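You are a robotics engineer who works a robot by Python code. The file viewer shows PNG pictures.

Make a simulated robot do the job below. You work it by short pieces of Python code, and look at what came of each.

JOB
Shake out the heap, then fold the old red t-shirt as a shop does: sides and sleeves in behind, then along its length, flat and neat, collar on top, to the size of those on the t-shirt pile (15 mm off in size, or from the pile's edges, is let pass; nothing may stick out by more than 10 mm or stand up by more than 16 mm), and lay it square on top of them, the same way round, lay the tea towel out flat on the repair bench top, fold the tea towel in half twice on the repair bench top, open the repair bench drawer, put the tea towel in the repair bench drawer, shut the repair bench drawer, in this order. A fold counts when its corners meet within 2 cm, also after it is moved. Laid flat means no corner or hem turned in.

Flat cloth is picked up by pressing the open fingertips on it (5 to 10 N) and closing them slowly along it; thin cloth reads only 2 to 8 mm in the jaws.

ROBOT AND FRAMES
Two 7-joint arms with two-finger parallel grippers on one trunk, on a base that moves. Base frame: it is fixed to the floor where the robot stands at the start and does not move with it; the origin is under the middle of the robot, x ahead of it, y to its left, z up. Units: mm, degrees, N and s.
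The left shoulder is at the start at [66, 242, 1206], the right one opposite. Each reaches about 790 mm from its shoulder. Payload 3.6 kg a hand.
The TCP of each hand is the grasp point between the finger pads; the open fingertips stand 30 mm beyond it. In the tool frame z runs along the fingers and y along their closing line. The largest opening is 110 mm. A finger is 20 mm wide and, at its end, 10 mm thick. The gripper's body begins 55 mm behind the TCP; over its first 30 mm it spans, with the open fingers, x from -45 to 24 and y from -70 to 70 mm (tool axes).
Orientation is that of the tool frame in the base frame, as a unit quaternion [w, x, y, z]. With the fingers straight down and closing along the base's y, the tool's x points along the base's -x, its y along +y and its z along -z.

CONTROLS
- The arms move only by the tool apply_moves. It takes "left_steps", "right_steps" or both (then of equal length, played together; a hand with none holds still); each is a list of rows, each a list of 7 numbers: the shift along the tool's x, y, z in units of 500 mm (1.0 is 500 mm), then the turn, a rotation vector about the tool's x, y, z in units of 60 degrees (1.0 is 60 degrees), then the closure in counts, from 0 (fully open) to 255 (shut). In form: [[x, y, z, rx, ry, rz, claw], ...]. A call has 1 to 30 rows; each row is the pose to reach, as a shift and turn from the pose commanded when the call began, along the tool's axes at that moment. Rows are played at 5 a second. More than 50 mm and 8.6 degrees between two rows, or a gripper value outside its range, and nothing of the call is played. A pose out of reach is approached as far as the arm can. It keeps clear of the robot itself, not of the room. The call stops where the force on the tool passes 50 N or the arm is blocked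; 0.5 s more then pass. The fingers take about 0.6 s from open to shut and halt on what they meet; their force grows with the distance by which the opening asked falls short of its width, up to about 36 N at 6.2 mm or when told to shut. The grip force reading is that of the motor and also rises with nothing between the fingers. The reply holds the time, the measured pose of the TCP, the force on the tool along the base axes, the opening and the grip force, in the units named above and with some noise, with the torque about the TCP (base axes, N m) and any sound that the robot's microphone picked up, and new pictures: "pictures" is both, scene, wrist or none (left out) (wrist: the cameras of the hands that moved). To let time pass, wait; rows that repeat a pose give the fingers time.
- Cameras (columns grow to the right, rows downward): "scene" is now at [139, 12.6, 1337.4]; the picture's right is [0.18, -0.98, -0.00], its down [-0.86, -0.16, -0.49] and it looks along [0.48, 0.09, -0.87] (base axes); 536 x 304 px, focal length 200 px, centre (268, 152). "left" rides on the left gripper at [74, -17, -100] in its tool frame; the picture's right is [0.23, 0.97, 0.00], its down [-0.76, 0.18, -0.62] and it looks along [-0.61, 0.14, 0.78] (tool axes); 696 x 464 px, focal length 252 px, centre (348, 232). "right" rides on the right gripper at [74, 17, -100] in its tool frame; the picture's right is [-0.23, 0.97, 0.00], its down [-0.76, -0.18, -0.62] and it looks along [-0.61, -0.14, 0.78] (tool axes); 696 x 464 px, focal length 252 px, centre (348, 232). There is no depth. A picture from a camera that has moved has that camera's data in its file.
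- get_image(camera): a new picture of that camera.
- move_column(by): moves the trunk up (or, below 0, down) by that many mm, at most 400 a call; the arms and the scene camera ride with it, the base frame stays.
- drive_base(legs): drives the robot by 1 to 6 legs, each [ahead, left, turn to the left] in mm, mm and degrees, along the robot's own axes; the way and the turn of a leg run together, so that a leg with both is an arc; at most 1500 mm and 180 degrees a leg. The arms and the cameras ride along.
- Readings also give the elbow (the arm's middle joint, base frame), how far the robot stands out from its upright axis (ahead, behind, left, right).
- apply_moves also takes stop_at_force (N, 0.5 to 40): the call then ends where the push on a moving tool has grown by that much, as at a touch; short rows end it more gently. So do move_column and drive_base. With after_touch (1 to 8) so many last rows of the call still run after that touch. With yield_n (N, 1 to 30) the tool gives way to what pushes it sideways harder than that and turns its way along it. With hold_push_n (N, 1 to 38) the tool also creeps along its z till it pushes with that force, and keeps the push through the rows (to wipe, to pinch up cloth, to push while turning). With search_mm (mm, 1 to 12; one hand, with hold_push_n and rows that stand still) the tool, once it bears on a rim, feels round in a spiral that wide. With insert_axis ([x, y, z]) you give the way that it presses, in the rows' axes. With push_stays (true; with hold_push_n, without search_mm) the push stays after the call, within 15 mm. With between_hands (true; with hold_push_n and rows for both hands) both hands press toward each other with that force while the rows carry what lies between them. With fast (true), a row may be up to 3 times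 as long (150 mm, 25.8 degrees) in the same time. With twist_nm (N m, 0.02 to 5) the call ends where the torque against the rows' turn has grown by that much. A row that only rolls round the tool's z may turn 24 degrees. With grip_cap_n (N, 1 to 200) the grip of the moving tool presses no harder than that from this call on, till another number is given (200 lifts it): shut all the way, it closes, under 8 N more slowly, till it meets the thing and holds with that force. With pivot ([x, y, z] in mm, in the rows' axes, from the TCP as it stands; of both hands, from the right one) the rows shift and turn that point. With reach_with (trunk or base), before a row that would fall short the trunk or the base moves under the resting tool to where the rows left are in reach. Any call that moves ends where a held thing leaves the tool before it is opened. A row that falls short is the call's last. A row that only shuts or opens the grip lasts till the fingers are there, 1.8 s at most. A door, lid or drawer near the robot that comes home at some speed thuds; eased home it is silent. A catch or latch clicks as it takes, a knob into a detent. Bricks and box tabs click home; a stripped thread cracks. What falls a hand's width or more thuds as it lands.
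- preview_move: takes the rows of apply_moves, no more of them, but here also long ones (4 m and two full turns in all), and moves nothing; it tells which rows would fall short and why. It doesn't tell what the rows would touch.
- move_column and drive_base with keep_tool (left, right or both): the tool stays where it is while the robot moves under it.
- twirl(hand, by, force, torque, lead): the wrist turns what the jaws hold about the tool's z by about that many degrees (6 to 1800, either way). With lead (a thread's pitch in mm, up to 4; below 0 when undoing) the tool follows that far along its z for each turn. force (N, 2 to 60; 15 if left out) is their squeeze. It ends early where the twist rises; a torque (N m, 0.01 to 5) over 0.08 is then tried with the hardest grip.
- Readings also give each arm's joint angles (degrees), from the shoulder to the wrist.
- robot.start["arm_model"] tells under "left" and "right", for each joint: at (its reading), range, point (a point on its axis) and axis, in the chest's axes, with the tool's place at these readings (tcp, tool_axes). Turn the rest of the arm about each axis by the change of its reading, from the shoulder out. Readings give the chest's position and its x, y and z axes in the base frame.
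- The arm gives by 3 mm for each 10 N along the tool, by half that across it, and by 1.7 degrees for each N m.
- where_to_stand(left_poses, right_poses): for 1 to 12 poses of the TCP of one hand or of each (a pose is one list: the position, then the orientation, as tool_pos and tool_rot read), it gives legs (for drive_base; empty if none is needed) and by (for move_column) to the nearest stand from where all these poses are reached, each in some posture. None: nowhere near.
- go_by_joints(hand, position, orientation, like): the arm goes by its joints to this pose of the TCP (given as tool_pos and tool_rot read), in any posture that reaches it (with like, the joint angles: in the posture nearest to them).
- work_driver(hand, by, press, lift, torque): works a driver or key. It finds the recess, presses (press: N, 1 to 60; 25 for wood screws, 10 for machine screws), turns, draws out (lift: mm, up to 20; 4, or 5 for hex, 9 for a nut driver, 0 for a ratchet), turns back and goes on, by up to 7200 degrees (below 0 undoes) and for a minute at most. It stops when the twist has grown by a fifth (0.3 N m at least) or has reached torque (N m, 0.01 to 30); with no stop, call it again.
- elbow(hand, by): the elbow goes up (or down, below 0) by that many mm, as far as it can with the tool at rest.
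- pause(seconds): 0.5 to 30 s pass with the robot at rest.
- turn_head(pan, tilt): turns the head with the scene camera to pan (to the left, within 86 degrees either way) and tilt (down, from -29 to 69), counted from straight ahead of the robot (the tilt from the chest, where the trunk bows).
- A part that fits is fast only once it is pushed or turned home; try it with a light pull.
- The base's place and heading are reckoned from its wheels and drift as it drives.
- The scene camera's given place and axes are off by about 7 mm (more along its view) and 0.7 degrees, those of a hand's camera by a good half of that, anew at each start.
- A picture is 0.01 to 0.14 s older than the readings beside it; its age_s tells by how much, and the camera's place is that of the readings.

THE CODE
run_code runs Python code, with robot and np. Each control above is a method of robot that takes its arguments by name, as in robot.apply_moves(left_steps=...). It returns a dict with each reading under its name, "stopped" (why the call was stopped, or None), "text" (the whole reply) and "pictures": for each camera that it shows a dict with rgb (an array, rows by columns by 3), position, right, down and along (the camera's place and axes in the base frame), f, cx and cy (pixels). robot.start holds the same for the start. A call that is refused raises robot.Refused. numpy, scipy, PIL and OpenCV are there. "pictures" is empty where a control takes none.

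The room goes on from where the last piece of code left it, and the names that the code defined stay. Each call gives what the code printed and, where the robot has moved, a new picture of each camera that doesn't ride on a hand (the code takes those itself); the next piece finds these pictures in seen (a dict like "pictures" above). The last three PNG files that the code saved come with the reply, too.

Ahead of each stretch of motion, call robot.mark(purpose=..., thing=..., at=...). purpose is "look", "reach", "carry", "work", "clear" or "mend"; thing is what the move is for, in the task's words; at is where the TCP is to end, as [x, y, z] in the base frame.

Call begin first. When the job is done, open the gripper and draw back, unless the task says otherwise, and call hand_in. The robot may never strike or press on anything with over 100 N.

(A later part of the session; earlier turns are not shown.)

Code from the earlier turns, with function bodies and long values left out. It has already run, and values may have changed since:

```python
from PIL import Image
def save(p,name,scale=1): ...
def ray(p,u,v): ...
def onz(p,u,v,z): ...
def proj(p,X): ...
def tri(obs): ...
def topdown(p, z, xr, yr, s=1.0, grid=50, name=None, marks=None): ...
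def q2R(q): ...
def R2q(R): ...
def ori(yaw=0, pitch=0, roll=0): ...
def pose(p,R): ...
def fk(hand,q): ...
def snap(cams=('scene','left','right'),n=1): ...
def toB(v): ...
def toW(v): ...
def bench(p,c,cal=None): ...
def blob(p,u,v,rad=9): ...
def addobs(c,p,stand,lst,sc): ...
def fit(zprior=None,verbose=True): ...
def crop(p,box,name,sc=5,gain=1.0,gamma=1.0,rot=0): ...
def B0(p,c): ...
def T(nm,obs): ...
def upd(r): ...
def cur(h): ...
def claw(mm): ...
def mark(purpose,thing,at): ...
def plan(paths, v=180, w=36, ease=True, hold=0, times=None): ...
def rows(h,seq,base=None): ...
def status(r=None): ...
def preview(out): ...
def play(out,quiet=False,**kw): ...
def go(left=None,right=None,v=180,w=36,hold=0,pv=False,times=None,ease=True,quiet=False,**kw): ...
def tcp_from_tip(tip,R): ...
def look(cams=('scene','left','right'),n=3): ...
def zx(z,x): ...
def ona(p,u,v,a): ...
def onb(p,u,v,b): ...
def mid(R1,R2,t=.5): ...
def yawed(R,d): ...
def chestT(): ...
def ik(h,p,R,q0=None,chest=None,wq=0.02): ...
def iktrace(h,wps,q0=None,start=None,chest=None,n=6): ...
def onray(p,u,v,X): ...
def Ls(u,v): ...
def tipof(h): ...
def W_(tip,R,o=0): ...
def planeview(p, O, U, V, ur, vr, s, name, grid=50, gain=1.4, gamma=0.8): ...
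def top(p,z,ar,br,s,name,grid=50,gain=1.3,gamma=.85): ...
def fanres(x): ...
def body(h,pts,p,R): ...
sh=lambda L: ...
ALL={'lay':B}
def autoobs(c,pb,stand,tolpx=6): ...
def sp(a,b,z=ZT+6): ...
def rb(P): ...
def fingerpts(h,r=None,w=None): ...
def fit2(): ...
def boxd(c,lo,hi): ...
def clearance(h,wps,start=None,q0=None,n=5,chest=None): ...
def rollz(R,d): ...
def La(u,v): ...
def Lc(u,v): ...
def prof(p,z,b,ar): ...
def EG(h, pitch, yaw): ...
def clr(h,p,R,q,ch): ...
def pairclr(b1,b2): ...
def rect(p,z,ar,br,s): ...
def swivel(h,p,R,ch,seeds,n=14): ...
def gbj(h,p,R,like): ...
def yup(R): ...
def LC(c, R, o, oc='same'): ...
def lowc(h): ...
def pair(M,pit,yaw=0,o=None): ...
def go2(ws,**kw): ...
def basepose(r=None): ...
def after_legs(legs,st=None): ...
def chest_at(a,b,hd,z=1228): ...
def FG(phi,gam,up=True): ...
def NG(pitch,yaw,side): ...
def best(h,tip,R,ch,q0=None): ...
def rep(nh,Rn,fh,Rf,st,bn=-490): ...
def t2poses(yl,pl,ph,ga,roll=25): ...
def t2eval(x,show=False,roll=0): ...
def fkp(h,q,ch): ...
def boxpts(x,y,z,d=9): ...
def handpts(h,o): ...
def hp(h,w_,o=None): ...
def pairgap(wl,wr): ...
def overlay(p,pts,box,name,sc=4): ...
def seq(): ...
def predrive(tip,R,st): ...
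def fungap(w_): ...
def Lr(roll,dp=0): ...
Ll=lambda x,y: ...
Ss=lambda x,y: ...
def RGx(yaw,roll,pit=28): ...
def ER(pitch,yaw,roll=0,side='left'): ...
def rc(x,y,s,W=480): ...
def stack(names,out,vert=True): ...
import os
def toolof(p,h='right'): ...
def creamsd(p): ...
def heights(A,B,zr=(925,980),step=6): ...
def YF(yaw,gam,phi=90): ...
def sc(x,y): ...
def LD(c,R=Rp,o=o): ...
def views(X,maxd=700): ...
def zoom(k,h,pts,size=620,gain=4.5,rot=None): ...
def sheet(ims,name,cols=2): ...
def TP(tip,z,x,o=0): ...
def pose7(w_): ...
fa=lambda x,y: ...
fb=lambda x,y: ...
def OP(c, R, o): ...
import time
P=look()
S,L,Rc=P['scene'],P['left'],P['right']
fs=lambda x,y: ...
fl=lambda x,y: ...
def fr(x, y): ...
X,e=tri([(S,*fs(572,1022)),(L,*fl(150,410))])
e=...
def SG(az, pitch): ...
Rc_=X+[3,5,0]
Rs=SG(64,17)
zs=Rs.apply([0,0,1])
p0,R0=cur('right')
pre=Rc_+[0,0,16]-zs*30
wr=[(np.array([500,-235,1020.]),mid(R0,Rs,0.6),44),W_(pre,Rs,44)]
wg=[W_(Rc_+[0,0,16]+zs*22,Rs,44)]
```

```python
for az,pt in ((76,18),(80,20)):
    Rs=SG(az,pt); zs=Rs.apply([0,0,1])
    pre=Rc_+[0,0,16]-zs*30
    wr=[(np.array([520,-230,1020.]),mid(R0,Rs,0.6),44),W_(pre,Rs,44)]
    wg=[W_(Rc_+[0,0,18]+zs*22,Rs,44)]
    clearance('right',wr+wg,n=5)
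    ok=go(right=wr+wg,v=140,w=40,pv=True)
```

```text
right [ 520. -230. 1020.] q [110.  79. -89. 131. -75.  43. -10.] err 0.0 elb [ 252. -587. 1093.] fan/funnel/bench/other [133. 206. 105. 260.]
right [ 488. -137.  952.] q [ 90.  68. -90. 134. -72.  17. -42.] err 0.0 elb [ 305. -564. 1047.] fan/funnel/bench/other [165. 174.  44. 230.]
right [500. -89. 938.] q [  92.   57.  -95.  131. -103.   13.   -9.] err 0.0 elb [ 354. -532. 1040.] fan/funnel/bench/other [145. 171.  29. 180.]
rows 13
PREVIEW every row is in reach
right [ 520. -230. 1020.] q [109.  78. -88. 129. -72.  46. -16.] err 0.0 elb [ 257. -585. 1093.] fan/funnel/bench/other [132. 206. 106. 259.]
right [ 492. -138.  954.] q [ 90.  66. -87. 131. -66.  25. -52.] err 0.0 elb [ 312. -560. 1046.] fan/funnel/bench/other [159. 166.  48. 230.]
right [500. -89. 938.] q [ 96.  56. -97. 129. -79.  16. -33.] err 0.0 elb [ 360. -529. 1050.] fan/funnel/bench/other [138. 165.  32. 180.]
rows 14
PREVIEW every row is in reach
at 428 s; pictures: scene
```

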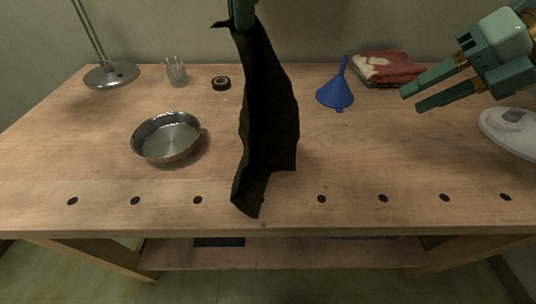

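```python
Rs=SG(79,20); zs=Rs.apply([0,0,1]); pre=Rc_+[0,0,18]-zs*30
wr=[(np.array([520,-230,1020.]),mid(R0,Rs,0.6),44),W_(pre,Rs,44)]
mark('reach','tea towel',wr[-1][0])
go(right=wr,v=140,w=40,hold=2)
P=look(); ALL['v8']=P
crop(P['right'],(170,20,520,300),'a.png',4,5,0.7)
crop(P['left'],(120,0,420,220),'b.png',4.5,4,0.7)
crop(P['scene'],(220,90,380,230),'c.png',8,5,0.7)
```

```text
left [ 505.5  -12.6 1186.5] z [ 0.48  0.09 -0.87] x [-0.5   0.85 -0.18] F [-0.3  0.8  0.1] w 2.5 g 36.0 elb [ 404.  250. 1283.] q [ 144.   15.  -81.  100.  152. -134.   78.]
right [ 490.7 -137.7  955.9] z [ 0.17  0.92 -0.34] x [0.07 0.34 0.94] F [-1.2  2.8 -0.3] w 43.4 g 0.0 elb [ 311. -562. 1053.] q [ 93.  67. -90. 132. -66.  23. -49.]
stopped: None clock 431.5 chest [ 148.  -44. 1088.] []
at 432 s; pictures: scene, a.png, b.png, c.png
```

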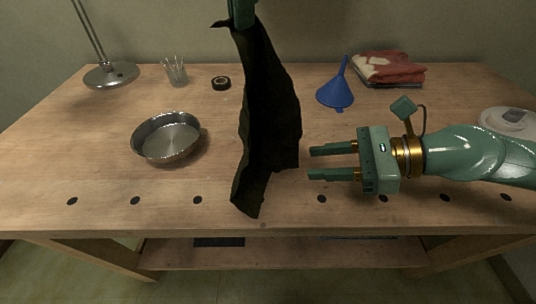

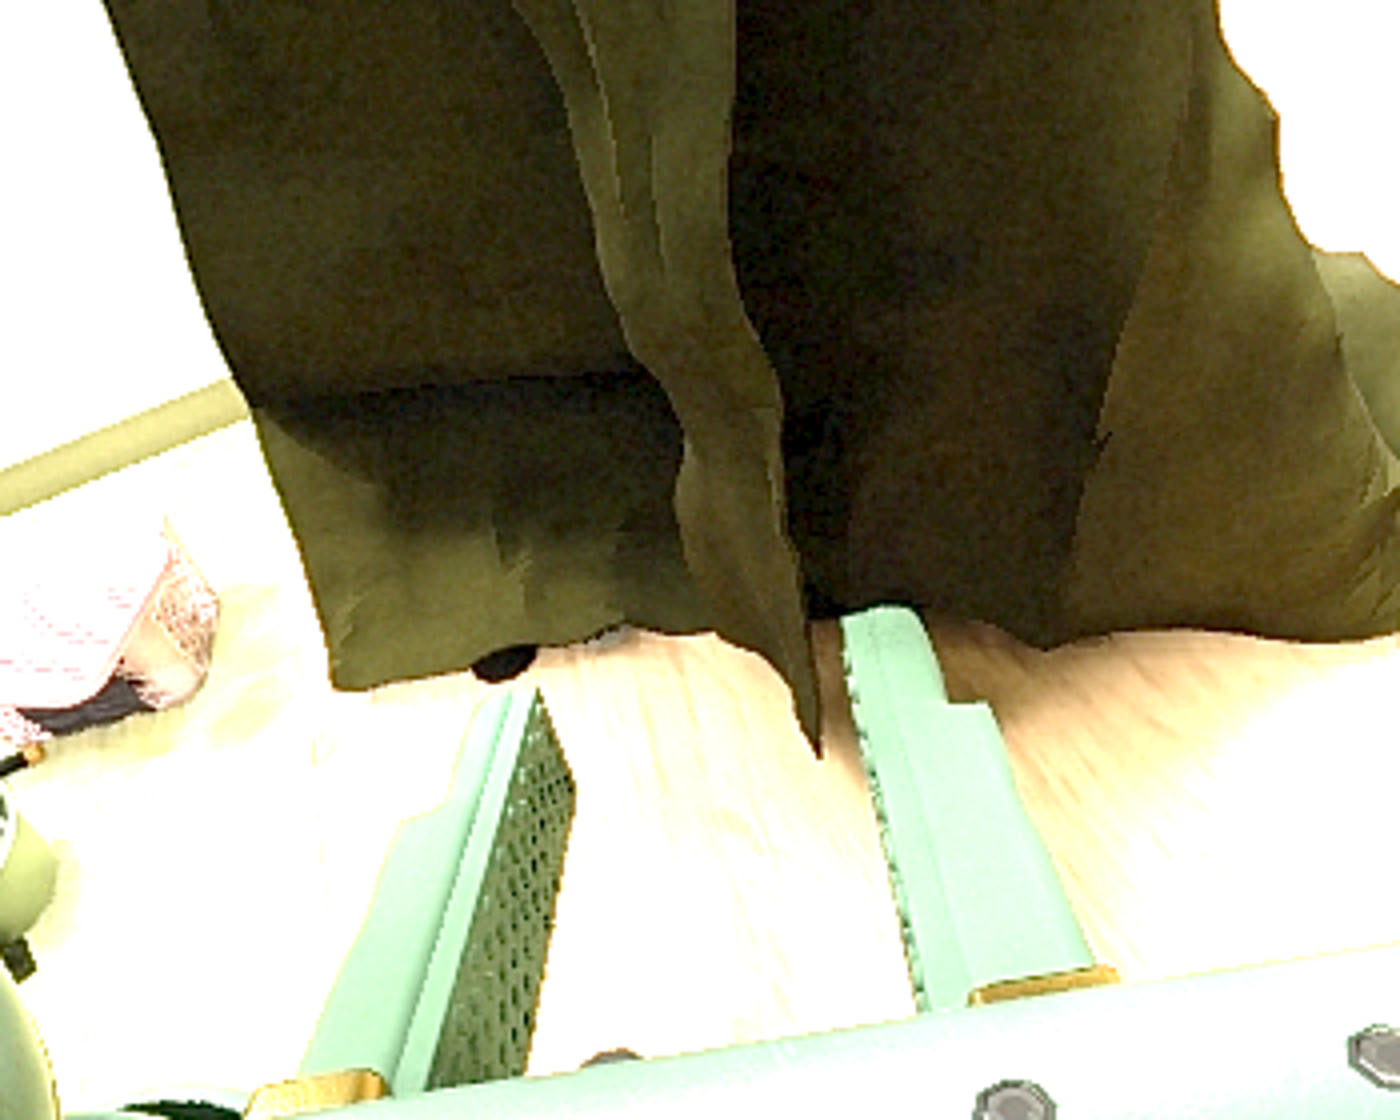

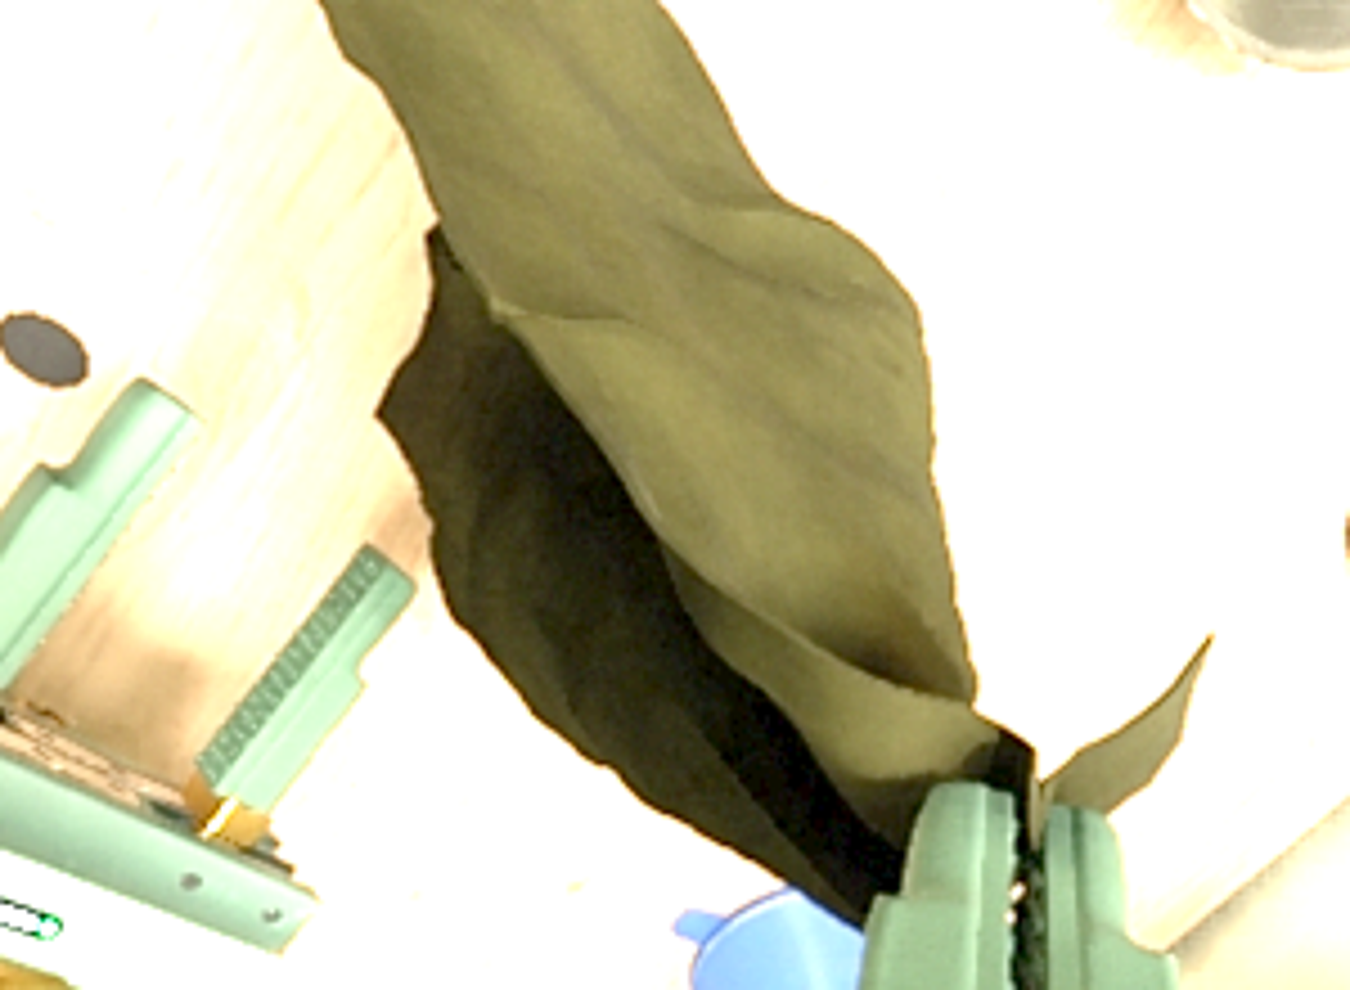

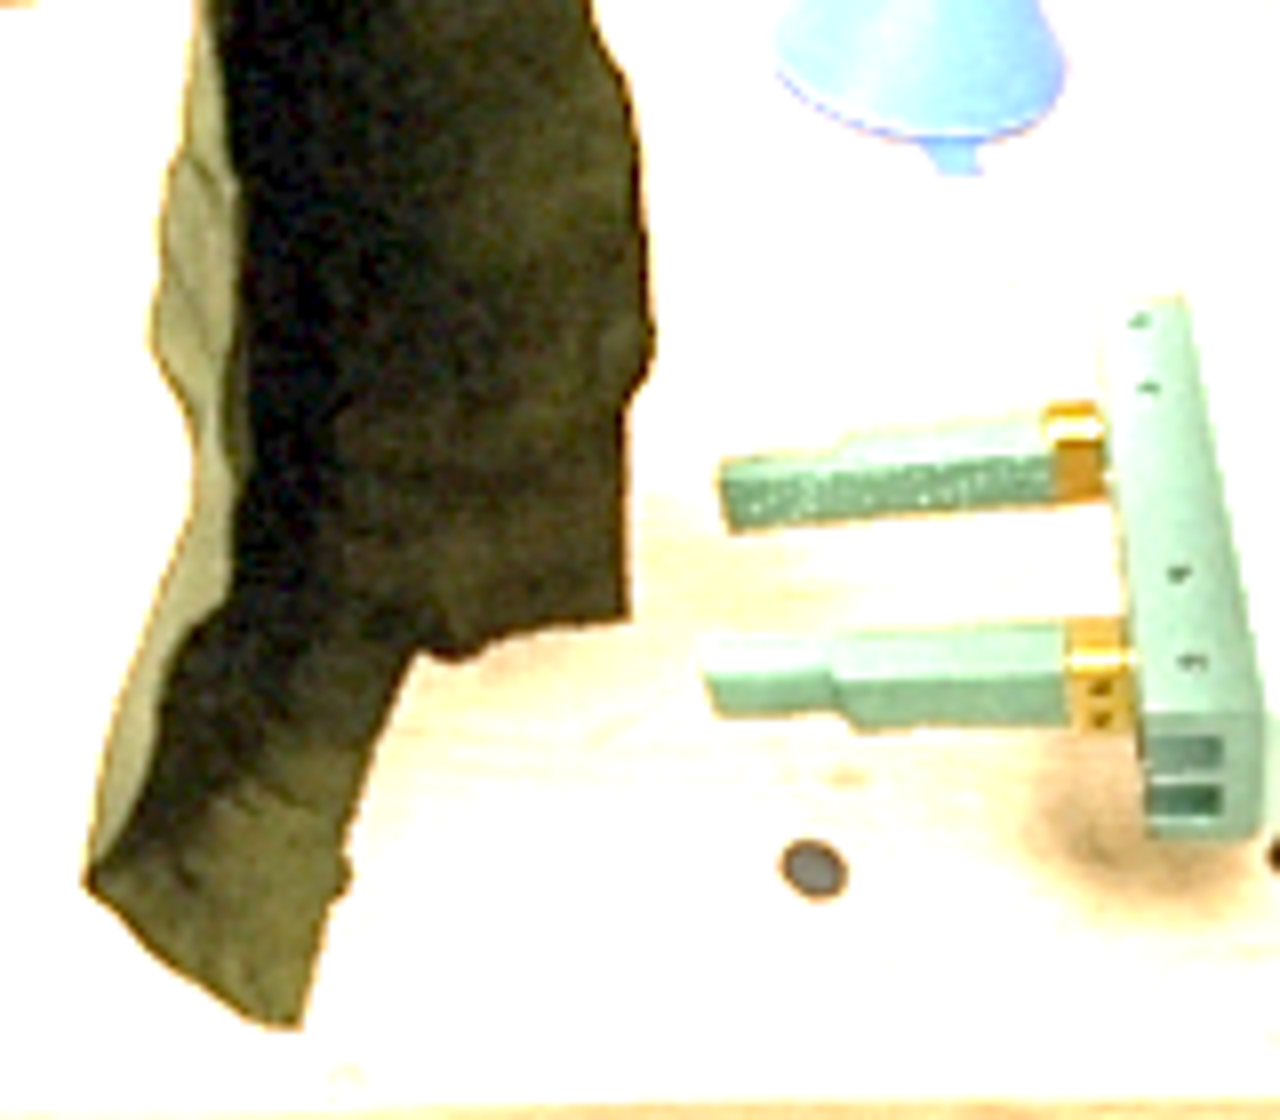

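```python
S,L,Rc=P['scene'],P['left'],P['right']
o1=(S,220+628/8-.5,90+620/8-.5); o2=(L,120+378/4.5-.5,412/4.5-.5); o3=(Rc,170+820/4-.5,20+758/4-.5)
print(tri([o1,o2]),tri([o1,o3]),tri([o2,o3]))
# far fingertip, lower corner, to tie the frames
p,R=cur('right'); yy=R.apply([0,1,0]); yy=yy if yy[0]>0 else -yy
for xs in (-10,10): 
    c=p+R.apply([xs,0,30])+yy*21.7; print(xs,c.round(1),((np.array(proj(S,c)[:2])+.5-[220,90])*8).round(),((np.array(proj(L,c)[:2])+.5-[120,0])*4.5).round(),((np.array(proj(Rc,c)[:2])+.5-[170,20])*4).round())
for xy in [(790,550),(780,410),(760,660),(715,632)]: print(xy,[onb(Rc,170+xy[0]/4-.5,20+xy[1]/4-.5,b).round() for b in (-84,-60,-40)])
```

```text
(array([506.43657038, -94.26750524, 916.18957642]), [1.3, 1.3]) (array([512.82599063, -97.53082255, 907.17321377]), [1.0, 1.0]) (array([510.71767697, -97.07732693, 904.69058113]), [1.6, 1.6])
-10 [ 516.6 -117.5  936.1] [725. 540.] [382. 552.] [864. 732.]
10 [ 518.  -110.7  954.9] [708. 484.] [410. 574.] [844. 612.]
(790, 550) [array([517., -84., 944.]), array([521., -60., 922.]), array([524., -40., 904.])]
(780, 410) [array([519., -84., 969.]), array([524., -60., 952.]), array([528., -40., 938.])]
(760, 660) [array([507., -84., 922.]), array([510., -60., 896.]), array([511., -40., 874.])]
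(715, 632) [array([501., -84., 933.]), array([502., -60., 908.]), array([503., -40., 888.])]
at 432 s; pictures: none, as the robot has not moved
```

```python
ims=[]
for i in range(3):
    time.sleep(0.35)
    Q=look(('right','scene'),n=1)
    crop(Q['right'],(320,120,420,230),'/tmp/_a.png',5,5,0.7); ims.append(Image.open('/tmp/_a.png').copy())
    crop(Q['scene'],(260,120,330,190),'/tmp/_a.png',7,5,0.7); ims.append(Image.open('/tmp/_a.png').copy())
os.remove('/tmp/_a.png')
sheet(ims[0::2]+ims[1::2],'a.png',3)
```

```text
at 432 s; pictures: a.png
```

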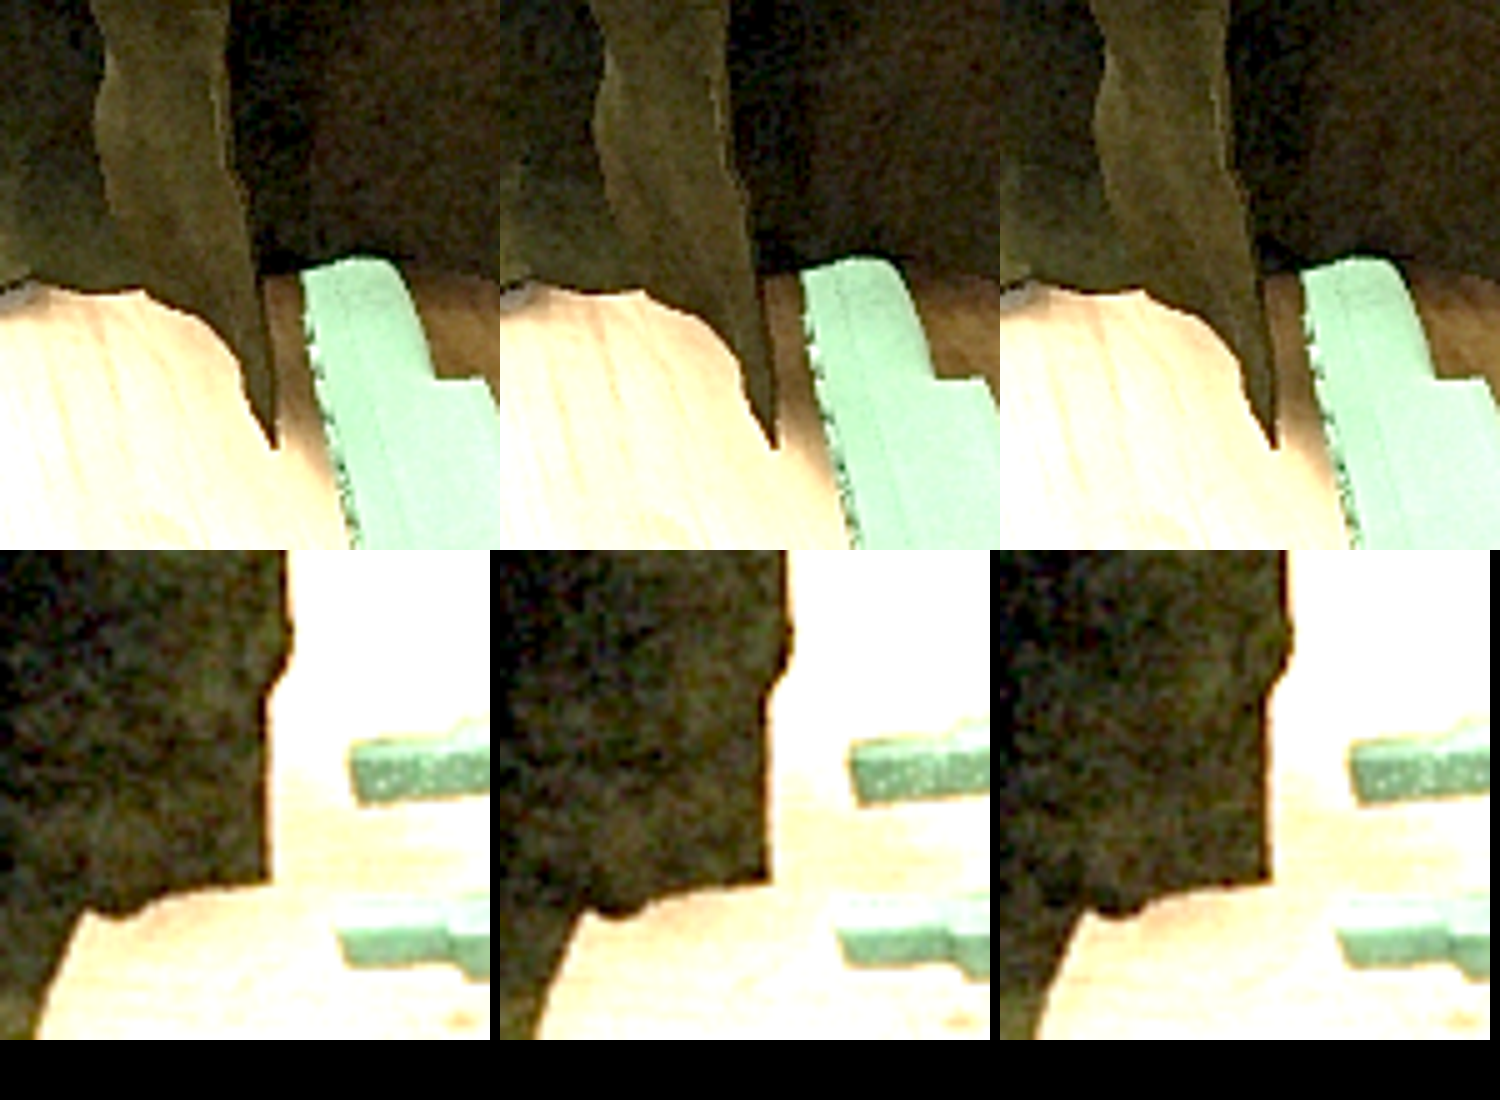

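```python
tg=np.array([515,-74,922.])
wg=[W_(tg-zs*30+[0,0,1],Rs,50),W_(tg,Rs,44)]
clearance('right',wg,n=3)
ok=go(right=wg,v=70,pv=True)
if 'every row is in reach' in ok['text']:
    mark('reach','tea towel',wg[-1][0])
    go(right=wg,v=70,hold=1,quiet=True)
    P=look(n=1); ALL['v9']=P
    crop(P['right'],(250,80,450,260),'a.png',6,5,0.7)
    crop(P['scene'],(240,110,360,210),'c.png',10,5,0.7)
```

```text
right [ 504. -129.  944.] q [ 91.  64. -91. 129. -66.  22. -51.] err 0.0 elb [ 325. -553. 1045.] fan/funnel/bench/other [162. 154.  37. 220.]
right [ 510. -102.  932.] q [ 94.  58. -96. 127. -72.  17. -42.] err 0.0 elb [ 353. -534. 1046.] fan/funnel/bench/other [143. 154.  26. 191.]
rows 4
PREVIEW every row is in reach
at 433 s; pictures: scene, a.png, c.png
```

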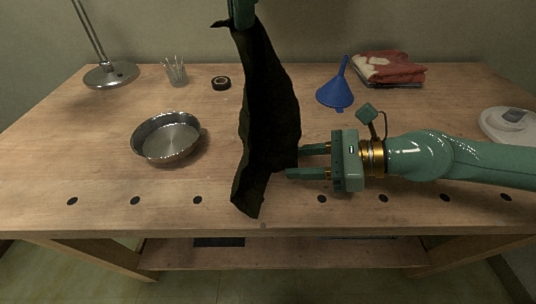

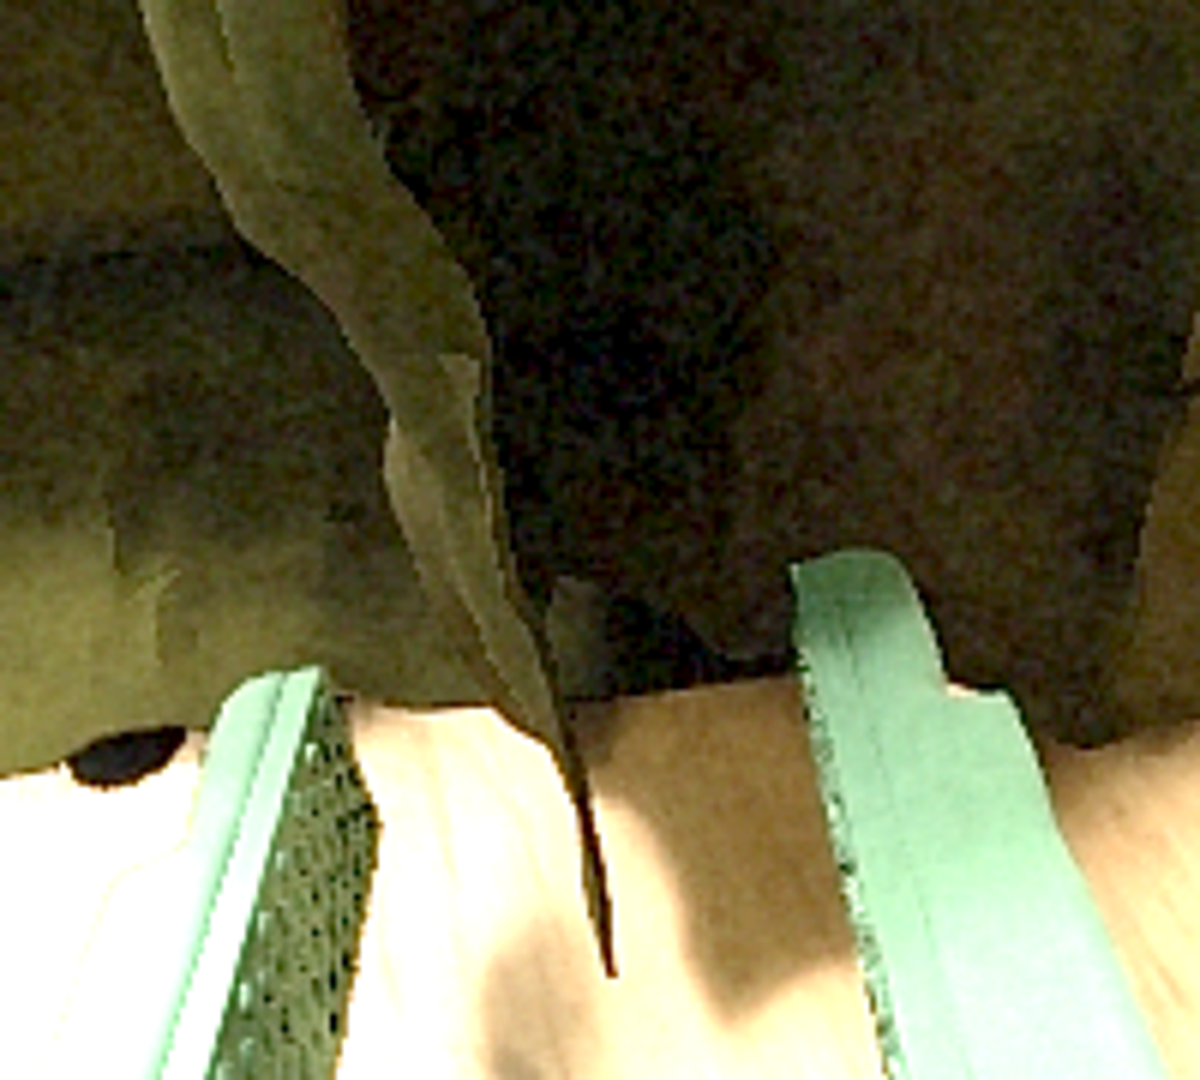

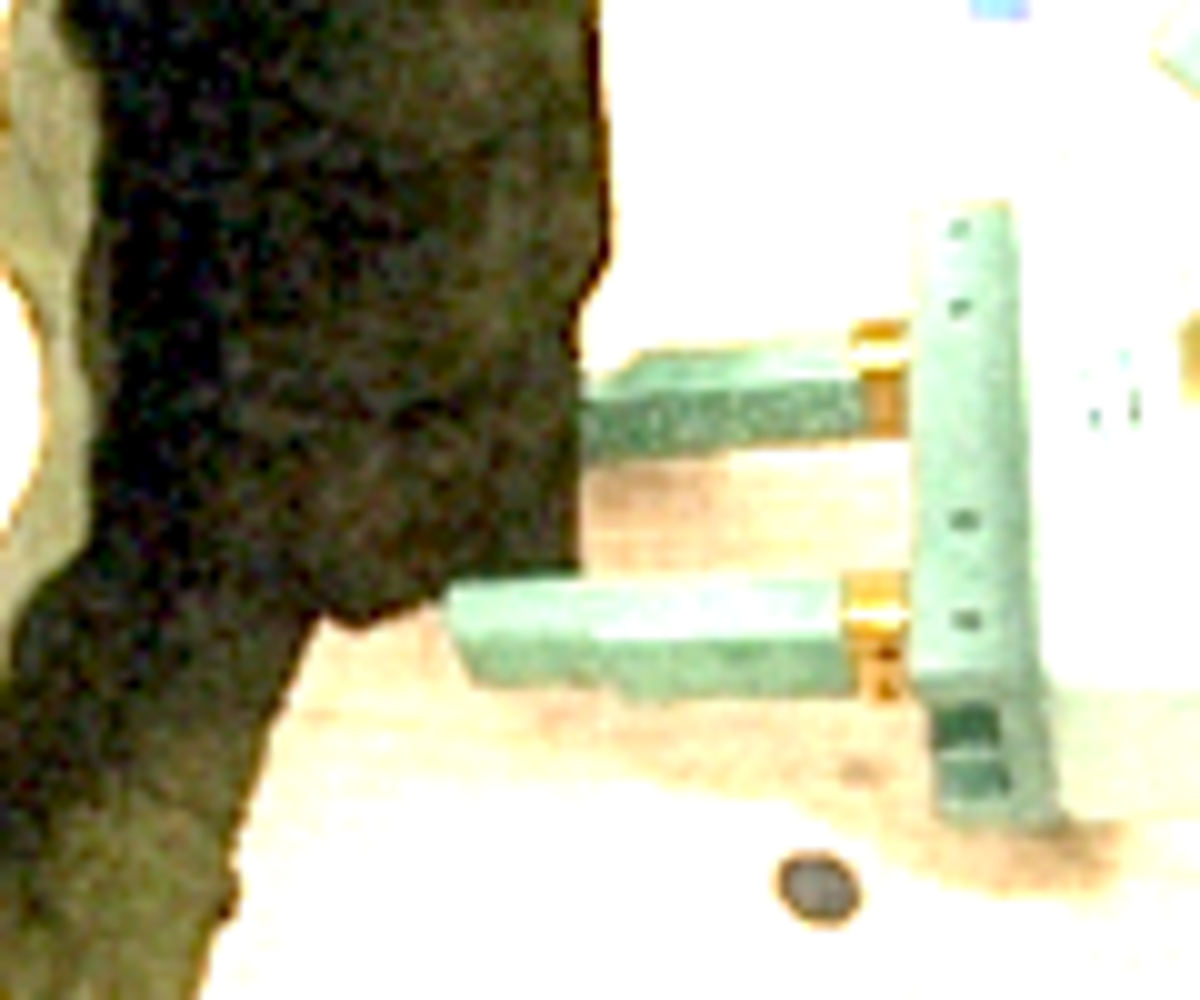

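```python
p,R=cur('right')
mark('work','tea towel',p)
play({'right':[(p,R,255)]*2})
tl,tr=tipof('left'),tipof('right'); print(tl,tr,np.linalg.norm(tl-tr))
Rl0,Rr0=cur('left')[1],cur('right')[1]
RLh=zx([0.8,-0.05,-0.6],[0,1,0]); RRh=zx([0.8,0.08,-0.6],[0,1,0])
m0=(tl+tr)/2; m1=np.array([530,-30,1275.]); D=244
th0=np.arctan2(tl[1]-tr[1],tl[2]-tr[2])
wl=[];wr=[]
for t in (0.25,0.5,0.75,1):
    th=th0+(np.pi/2-th0)*min(1,t*1.1); m=m0+(m1-m0)*t; d=np.array([0,np.sin(th),np.cos(th)])*D/2
    wl.append(W_(m+d,mid(Rl0,RLh,t),0)); wr.append(W_(m-d,mid(Rr0,RRh,t),0))
clearance('left',wl,n=2); clearance('right',wr,n=2)
print([pairgap(a_,b_) for a_,b_ in zip(wl,wr)])
ok=go(left=wl,right=wr,v=140,w=32,pv=True)
```

```text
left [ 505.5  -12.5 1186.6] z [ 0.48  0.09 -0.87] x [-0.5   0.85 -0.18] F [-0.1  0.8  0. ] w 2.5 g 35.4 elb [ 404.  250. 1283.] q [ 144.   15.  -81.  100.  152. -134.   78.]
right [ 509.  -101.4  932.3] z [ 0.18  0.92 -0.34] x [0.06 0.33 0.94] F [-1.2  2.8 -0.2] w 2.0 g 36.0 elb [ 352. -535. 1045.] q [ 94.  58. -96. 127. -73.  16. -41.]
stopped: None clock 433.9 chest [ 149.  -44. 1088.] []
[ 519.84074761   -9.65873803 1160.4047604 ] [514.46248139 -73.69258027 922.1891701 ] 246.7304727086904
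left [ 503.   30. 1223.] q [ 146.   22.  -77.  104.  152. -139.   71.] err 0.0 elb [ 390.  289. 1285.] fan/funnel/bench/other [541. 398. 249. 273.]
left [ 504.   64. 1248.] q [ 144.   28.  -71.  108.  151. -143.   63.] err 0.0 elb [ 384.  320. 1276.] fan/funnel/bench/other [591. 436. 249. 291.]
left [ 505.   86. 1265.] q [ 141.   32.  -65.  112.  147. -147.   55.] err 0.0 elb [ 385.  340. 1259.] fan/funnel/bench/other [630. 463. 247. 293.]
left [ 506.   93. 1293.] q [ 138.   32.  -57.  112.  145. -150.   45.] err 0.0 elb [ 391.  343. 1249.] fan/funnel/bench/other [657. 482. 245. 285.]
right [ 510. -133. 1017.] q [ 115.   62.  -94.  136. -103.   38.  -14.] err 0.0 elb [ 335. -548. 1112.] fan/funnel/bench/other [140. 172.  69. 212.]
right [ 508. -154. 1110.] q [ 136.   58.  -90.  134. -104.   64.  -18.] err 0.0 elb [ 328. -535. 1183.] fan/funnel/bench/other [145. 244. 158. 268.]
right [ 507. -162. 1209.] q [ 156.   47.  -91.  123. -104.   85.  -31.] err 0.0 elb [ 313. -496. 1264.] fan/funnel/bench/other [171. 300. 251. 326.]
right [ 506. -154. 1293.] q [ 170.   35.  -97.  110. -109.   99.  -46.] err 0.0 elb [ 282. -439. 1331.] fan/funnel/bench/other [237. 348. 253. 331.]
[132.6, 121.6, 125.2, 107.1]
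rows 14
PREVIEW every row is in reach
at 434 s; pictures: scene
```

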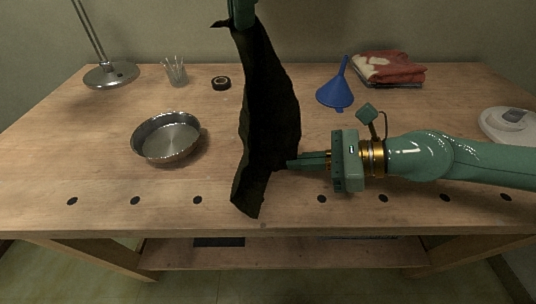

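```python
mark('carry','tea towel',wl[-1][0])
go(left=wl,right=wr,v=140,w=32,hold=3)
time.sleep(1.0)
P=look(n=1); ALL['w0']=P
crop(P['scene'],(120,0,420,260),'c.png',4,4,0.7)
crop(P['right'],(0,0,696,464),'a.png',2,3,0.7)
crop(P['left'],(0,0,696,464),'b.png',2,3,0.7)
```

```text
left [ 506.3   93.1 1292.7] z [ 0.8  -0.05 -0.6 ] x [ 0.04  1.   -0.02] F [-0.3  0.8 -0.2] w 2.5 g 36.2 elb [ 367.  355. 1267.] q [ 144.   35.  -66.  112.  138. -137.   36.]
right [ 506.6 -153.7 1293.2] z [ 0.8   0.08 -0.6 ] x [-0.06  1.    0.05] F [1.2 1.  0.3] w 1.8 g 36.2 elb [ 324. -438. 1308.] q [ 158.   34.  -83.  110. -123.  113.  -51.]
stopped: None clock 437.5 chest [ 148.  -44. 1089.] []
at 439 s; pictures: scene, c.png, a.png, b.png
```

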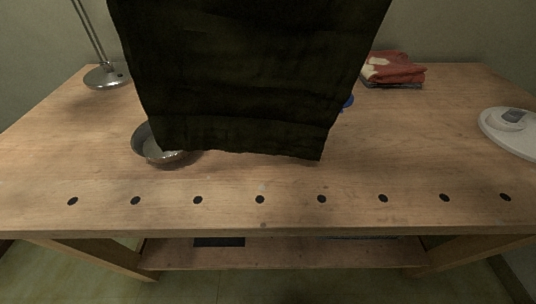

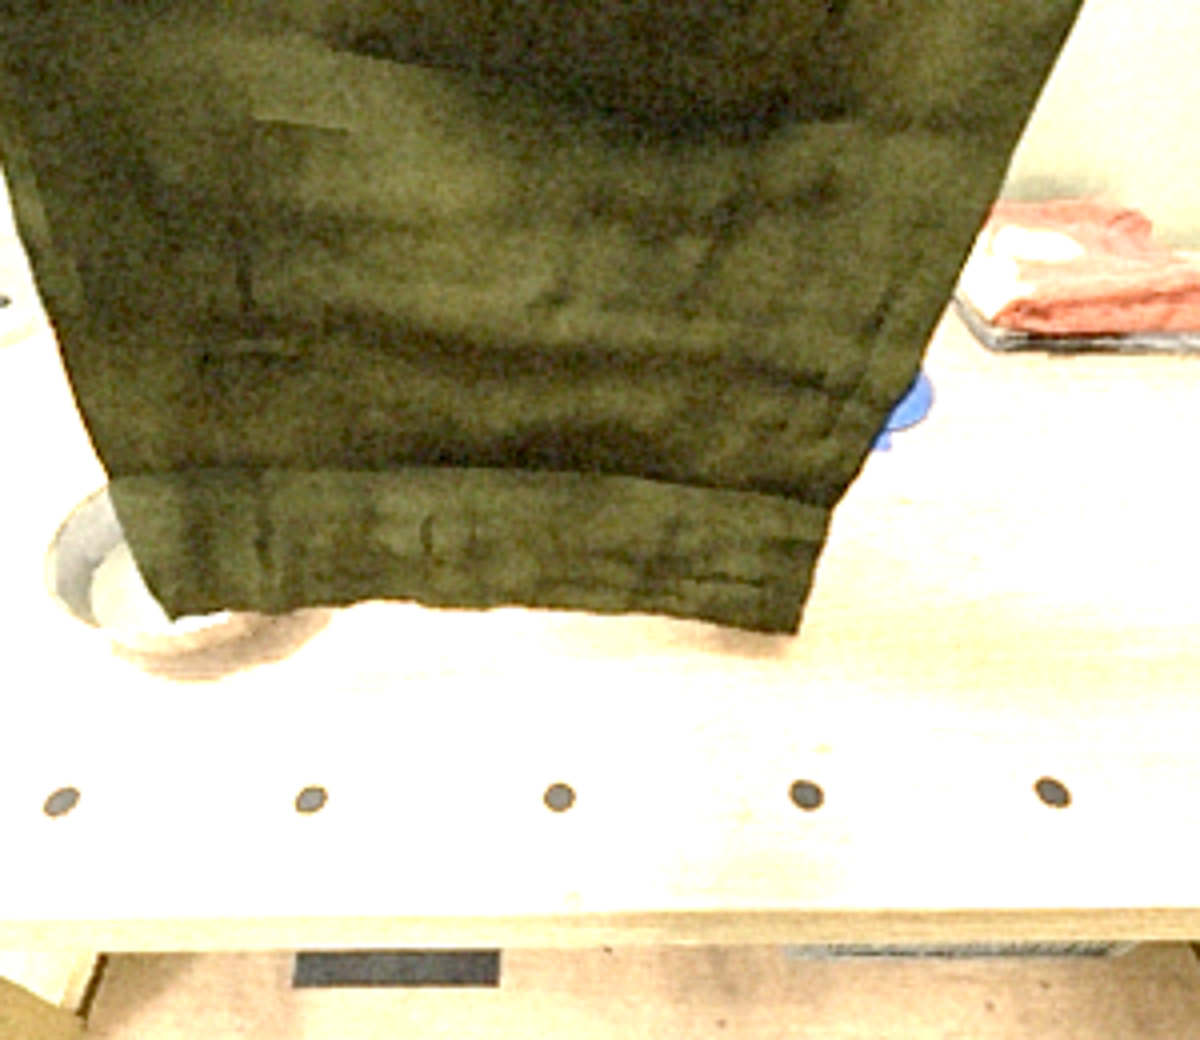

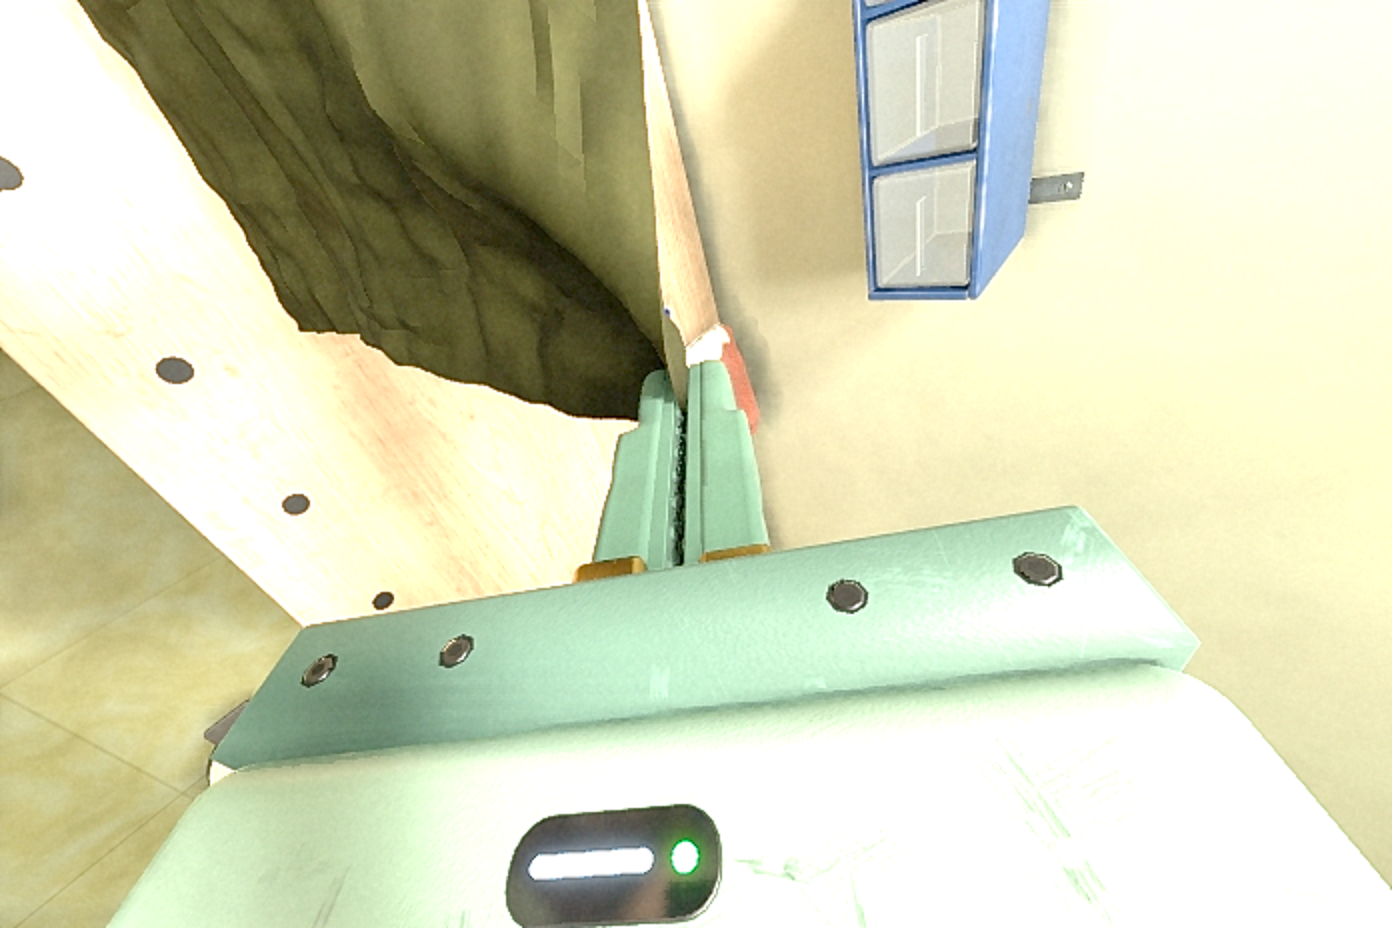

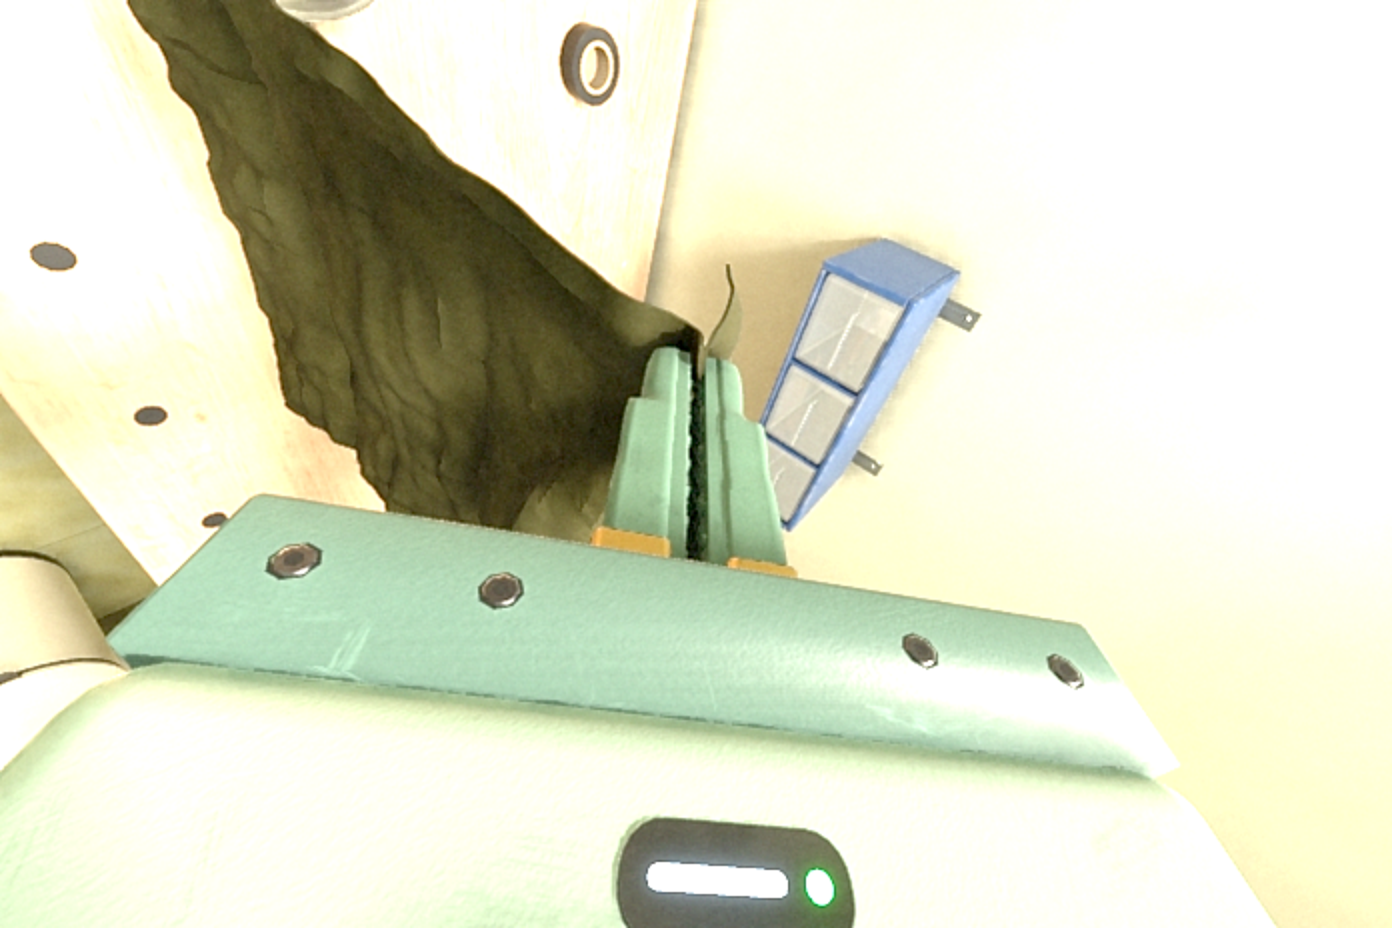

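```python
S,L,Rc=P['scene'],P['left'],P['right']
print(tri([(S,318.8,158.2),(Rc,149.5,164.5)]),tri([(S,318.8,158.2),(L,143,202)]))
for a in (500,520,540): print(a,ona(S,162.7,154.5,a).round(),ona(S,318.8,158.2,a).round(),ona(S,146.5,118.5,a).round(),ona(S,327.5,126.5,a).round(), ona(S,108,0,a).round(), ona(S,391,0,a).round())
print(tipof('left'),tipof('right'))
```

```text
(array([ 520.41363195, -136.6812247 ,  927.98174269]), [0.2, 0.2]) (array([ 528.82347869, -138.24718517,  913.9191592 ]), [3.2, 3.2])
500 [500. 152. 962.] [ 500. -128.  953.] [ 500.  143. 1045.] [ 500. -127. 1030.] [ 500.  113. 1187.] [ 500. -150. 1187.]
520 [520. 168. 938.] [ 520. -136.  929.] [ 520.  158. 1028.] [ 520. -135. 1012.] [ 520.  126. 1182.] [ 520. -160. 1183.]
540 [540. 185. 914.] [ 540. -144.  904.] [ 540.  174. 1011.] [ 540. -142.  994.] [ 540.  140. 1178.] [ 540. -170. 1178.]
[ 530.29866607   91.75321315 1274.76967754] [ 530.4535338  -151.460258   1275.19255218]
at 439 s; pictures: none, as the robot has not moved
```

```python
RLe=zx([0.03,0,-1],[0,1,0]); RRe=zx([0.03,-0.07,-1],[0,1,0])
for a0 in (85,100):
    ch=chest_at(a0,-43,0,1089); print(a0)
    clearance('left',[W_([700,90,900],RLe),W_([750,88,886],RLe),W_([765,92,884],zx([0,0,-1],[0,1,0]))],start=W_([700,90,900],RLe)[:2],q0=[99,23,-77,72,115,-115,-5],chest=ch,n=2)
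    clearance('right',[W_([700,-160,900],RRe),W_([760,-158,890],RRe),W_([765,-158,888],zx([0,-0.07,-1],[0,1,0]))],start=W_([700,-160,900],RRe)[:2],q0=[114,22,-104,71,-112,94,-70],chest=ch,n=2)
    clearance('left',[W_([430,88,890],zx([0.08,0.1,-1],[0,1,0]))],start=W_([500,90,990],RLe)[:2],q0=[107,44,-87,143,124,-114,47],chest=ch,n=2)
    clearance('right',[W_([430,-165,890],zx([0.08,-0.1,-1],[0,1,0]))],start=W_([500,-160,990],RRe)[:2],q0=[120,44,-100,143,-122,100,-22],chest=ch,n=2)
```

```text
85
left [699.  90. 930.] q [ 102.   22.  -80.   73.  125. -120.    1.] err 0.0 elb [ 489.  291. 1080.] fan/funnel/bench/other [638. 253.  95.  18.]
left [749.  88. 916.] q [ 101.   13.  -78.   52.  119. -118.  -12.] err 0.0 elb [ 500.  242. 1075.] fan/funnel/bench/other [636. 247.  81.  32.]
left [765.  92. 914.] q [ 102.    8.  -77.   39.  119. -118.  -20.] err 0.0 elb [ 503.  212. 1079.] fan/funnel/bench/other [639. 248.  80.  40.]
right [ 699. -158.  930.] q [ 117.   17. -106.   70. -110.  103.  -71.] err 0.0 elb [ 490. -349. 1146.] fan/funnel/bench/other [197.  45.  94. 128.]
right [ 759. -156.  920.] q [ 113.    5. -108.   41. -108.  104.  -88.] err 0.0 elb [ 500. -283. 1123.] fan/funnel/bench/other [222.  26.  84.  77.]
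right [ 765. -156.  918.] q [ 111.    0. -109.   32. -108.  107.  -95.] err 0.0 elb [ 500. -260. 1115.] fan/funnel/bench/other [271.  24.  83.  69.]
left [428.  85. 920.] q [ 111.   34.  -91.  140.  131. -115.   54.] err 0.0 elb [ 461.  351. 1119.] fan/funnel/bench/other [622. 358.  83.  59.]
right [ 428. -162.  920.] q [ 119.   32.  -98.  139. -118.  105.  -17.] err 0.0 elb [ 461. -425. 1153.] fan/funnel/bench/other [133. 233.  84. 200.]
100
left [699.  90. 930.] q [ 103.   25.  -81.   78.  126. -120.    4.] err 0.0 elb [ 500.  302. 1082.] fan/funnel/bench/other [638. 253.  95.  18.]
left [749.  88. 916.] q [ 101.   16.  -79.   59.  121. -118.   -8.] err 0.0 elb [ 512.  259. 1074.] fan/funnel/bench/other [636. 247.  81.  32.]
left [765.  92. 914.] q [ 101.   12.  -78.   49.  121. -119.  -14.] err 0.0 elb [ 516.  236. 1076.] fan/funnel/bench/other [639. 248.  80.  40.]
right [ 699. -158.  930.] q [ 118.   19. -106.   76. -110.  102.  -67.] err 0.0 elb [ 502. -360. 1149.] fan/funnel/bench/other [184.  45.  94. 128.]
right [ 759. -156.  920.] q [ 114.    9. -107.   51. -109.  103.  -82.] err 0.0 elb [ 514. -304. 1130.] fan/funnel/bench/other [207.  26.  84.  77.]
right [ 765. -156.  918.] q [ 113.    6. -108.   44. -108.  105.  -87.] err 0.0 elb [ 515. -288. 1125.] fan/funnel/bench/other [245.  24.  83.  69.]
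left [428.  85. 920.] q [ 112.   34.  -92.  143.  132. -114.   57.] err 0.0 elb [ 477.  348. 1123.] fan/funnel/bench/other [622. 358.  83.  59.]
right [ 428. -162.  920.] q [ 119.   31.  -98.  142. -118.  105.  -14.] err 0.0 elb [ 478. -422. 1153.] fan/funnel/bench/other [127. 233.  84. 200.]
at 439 s; pictures: none, as the robot has not moved
```

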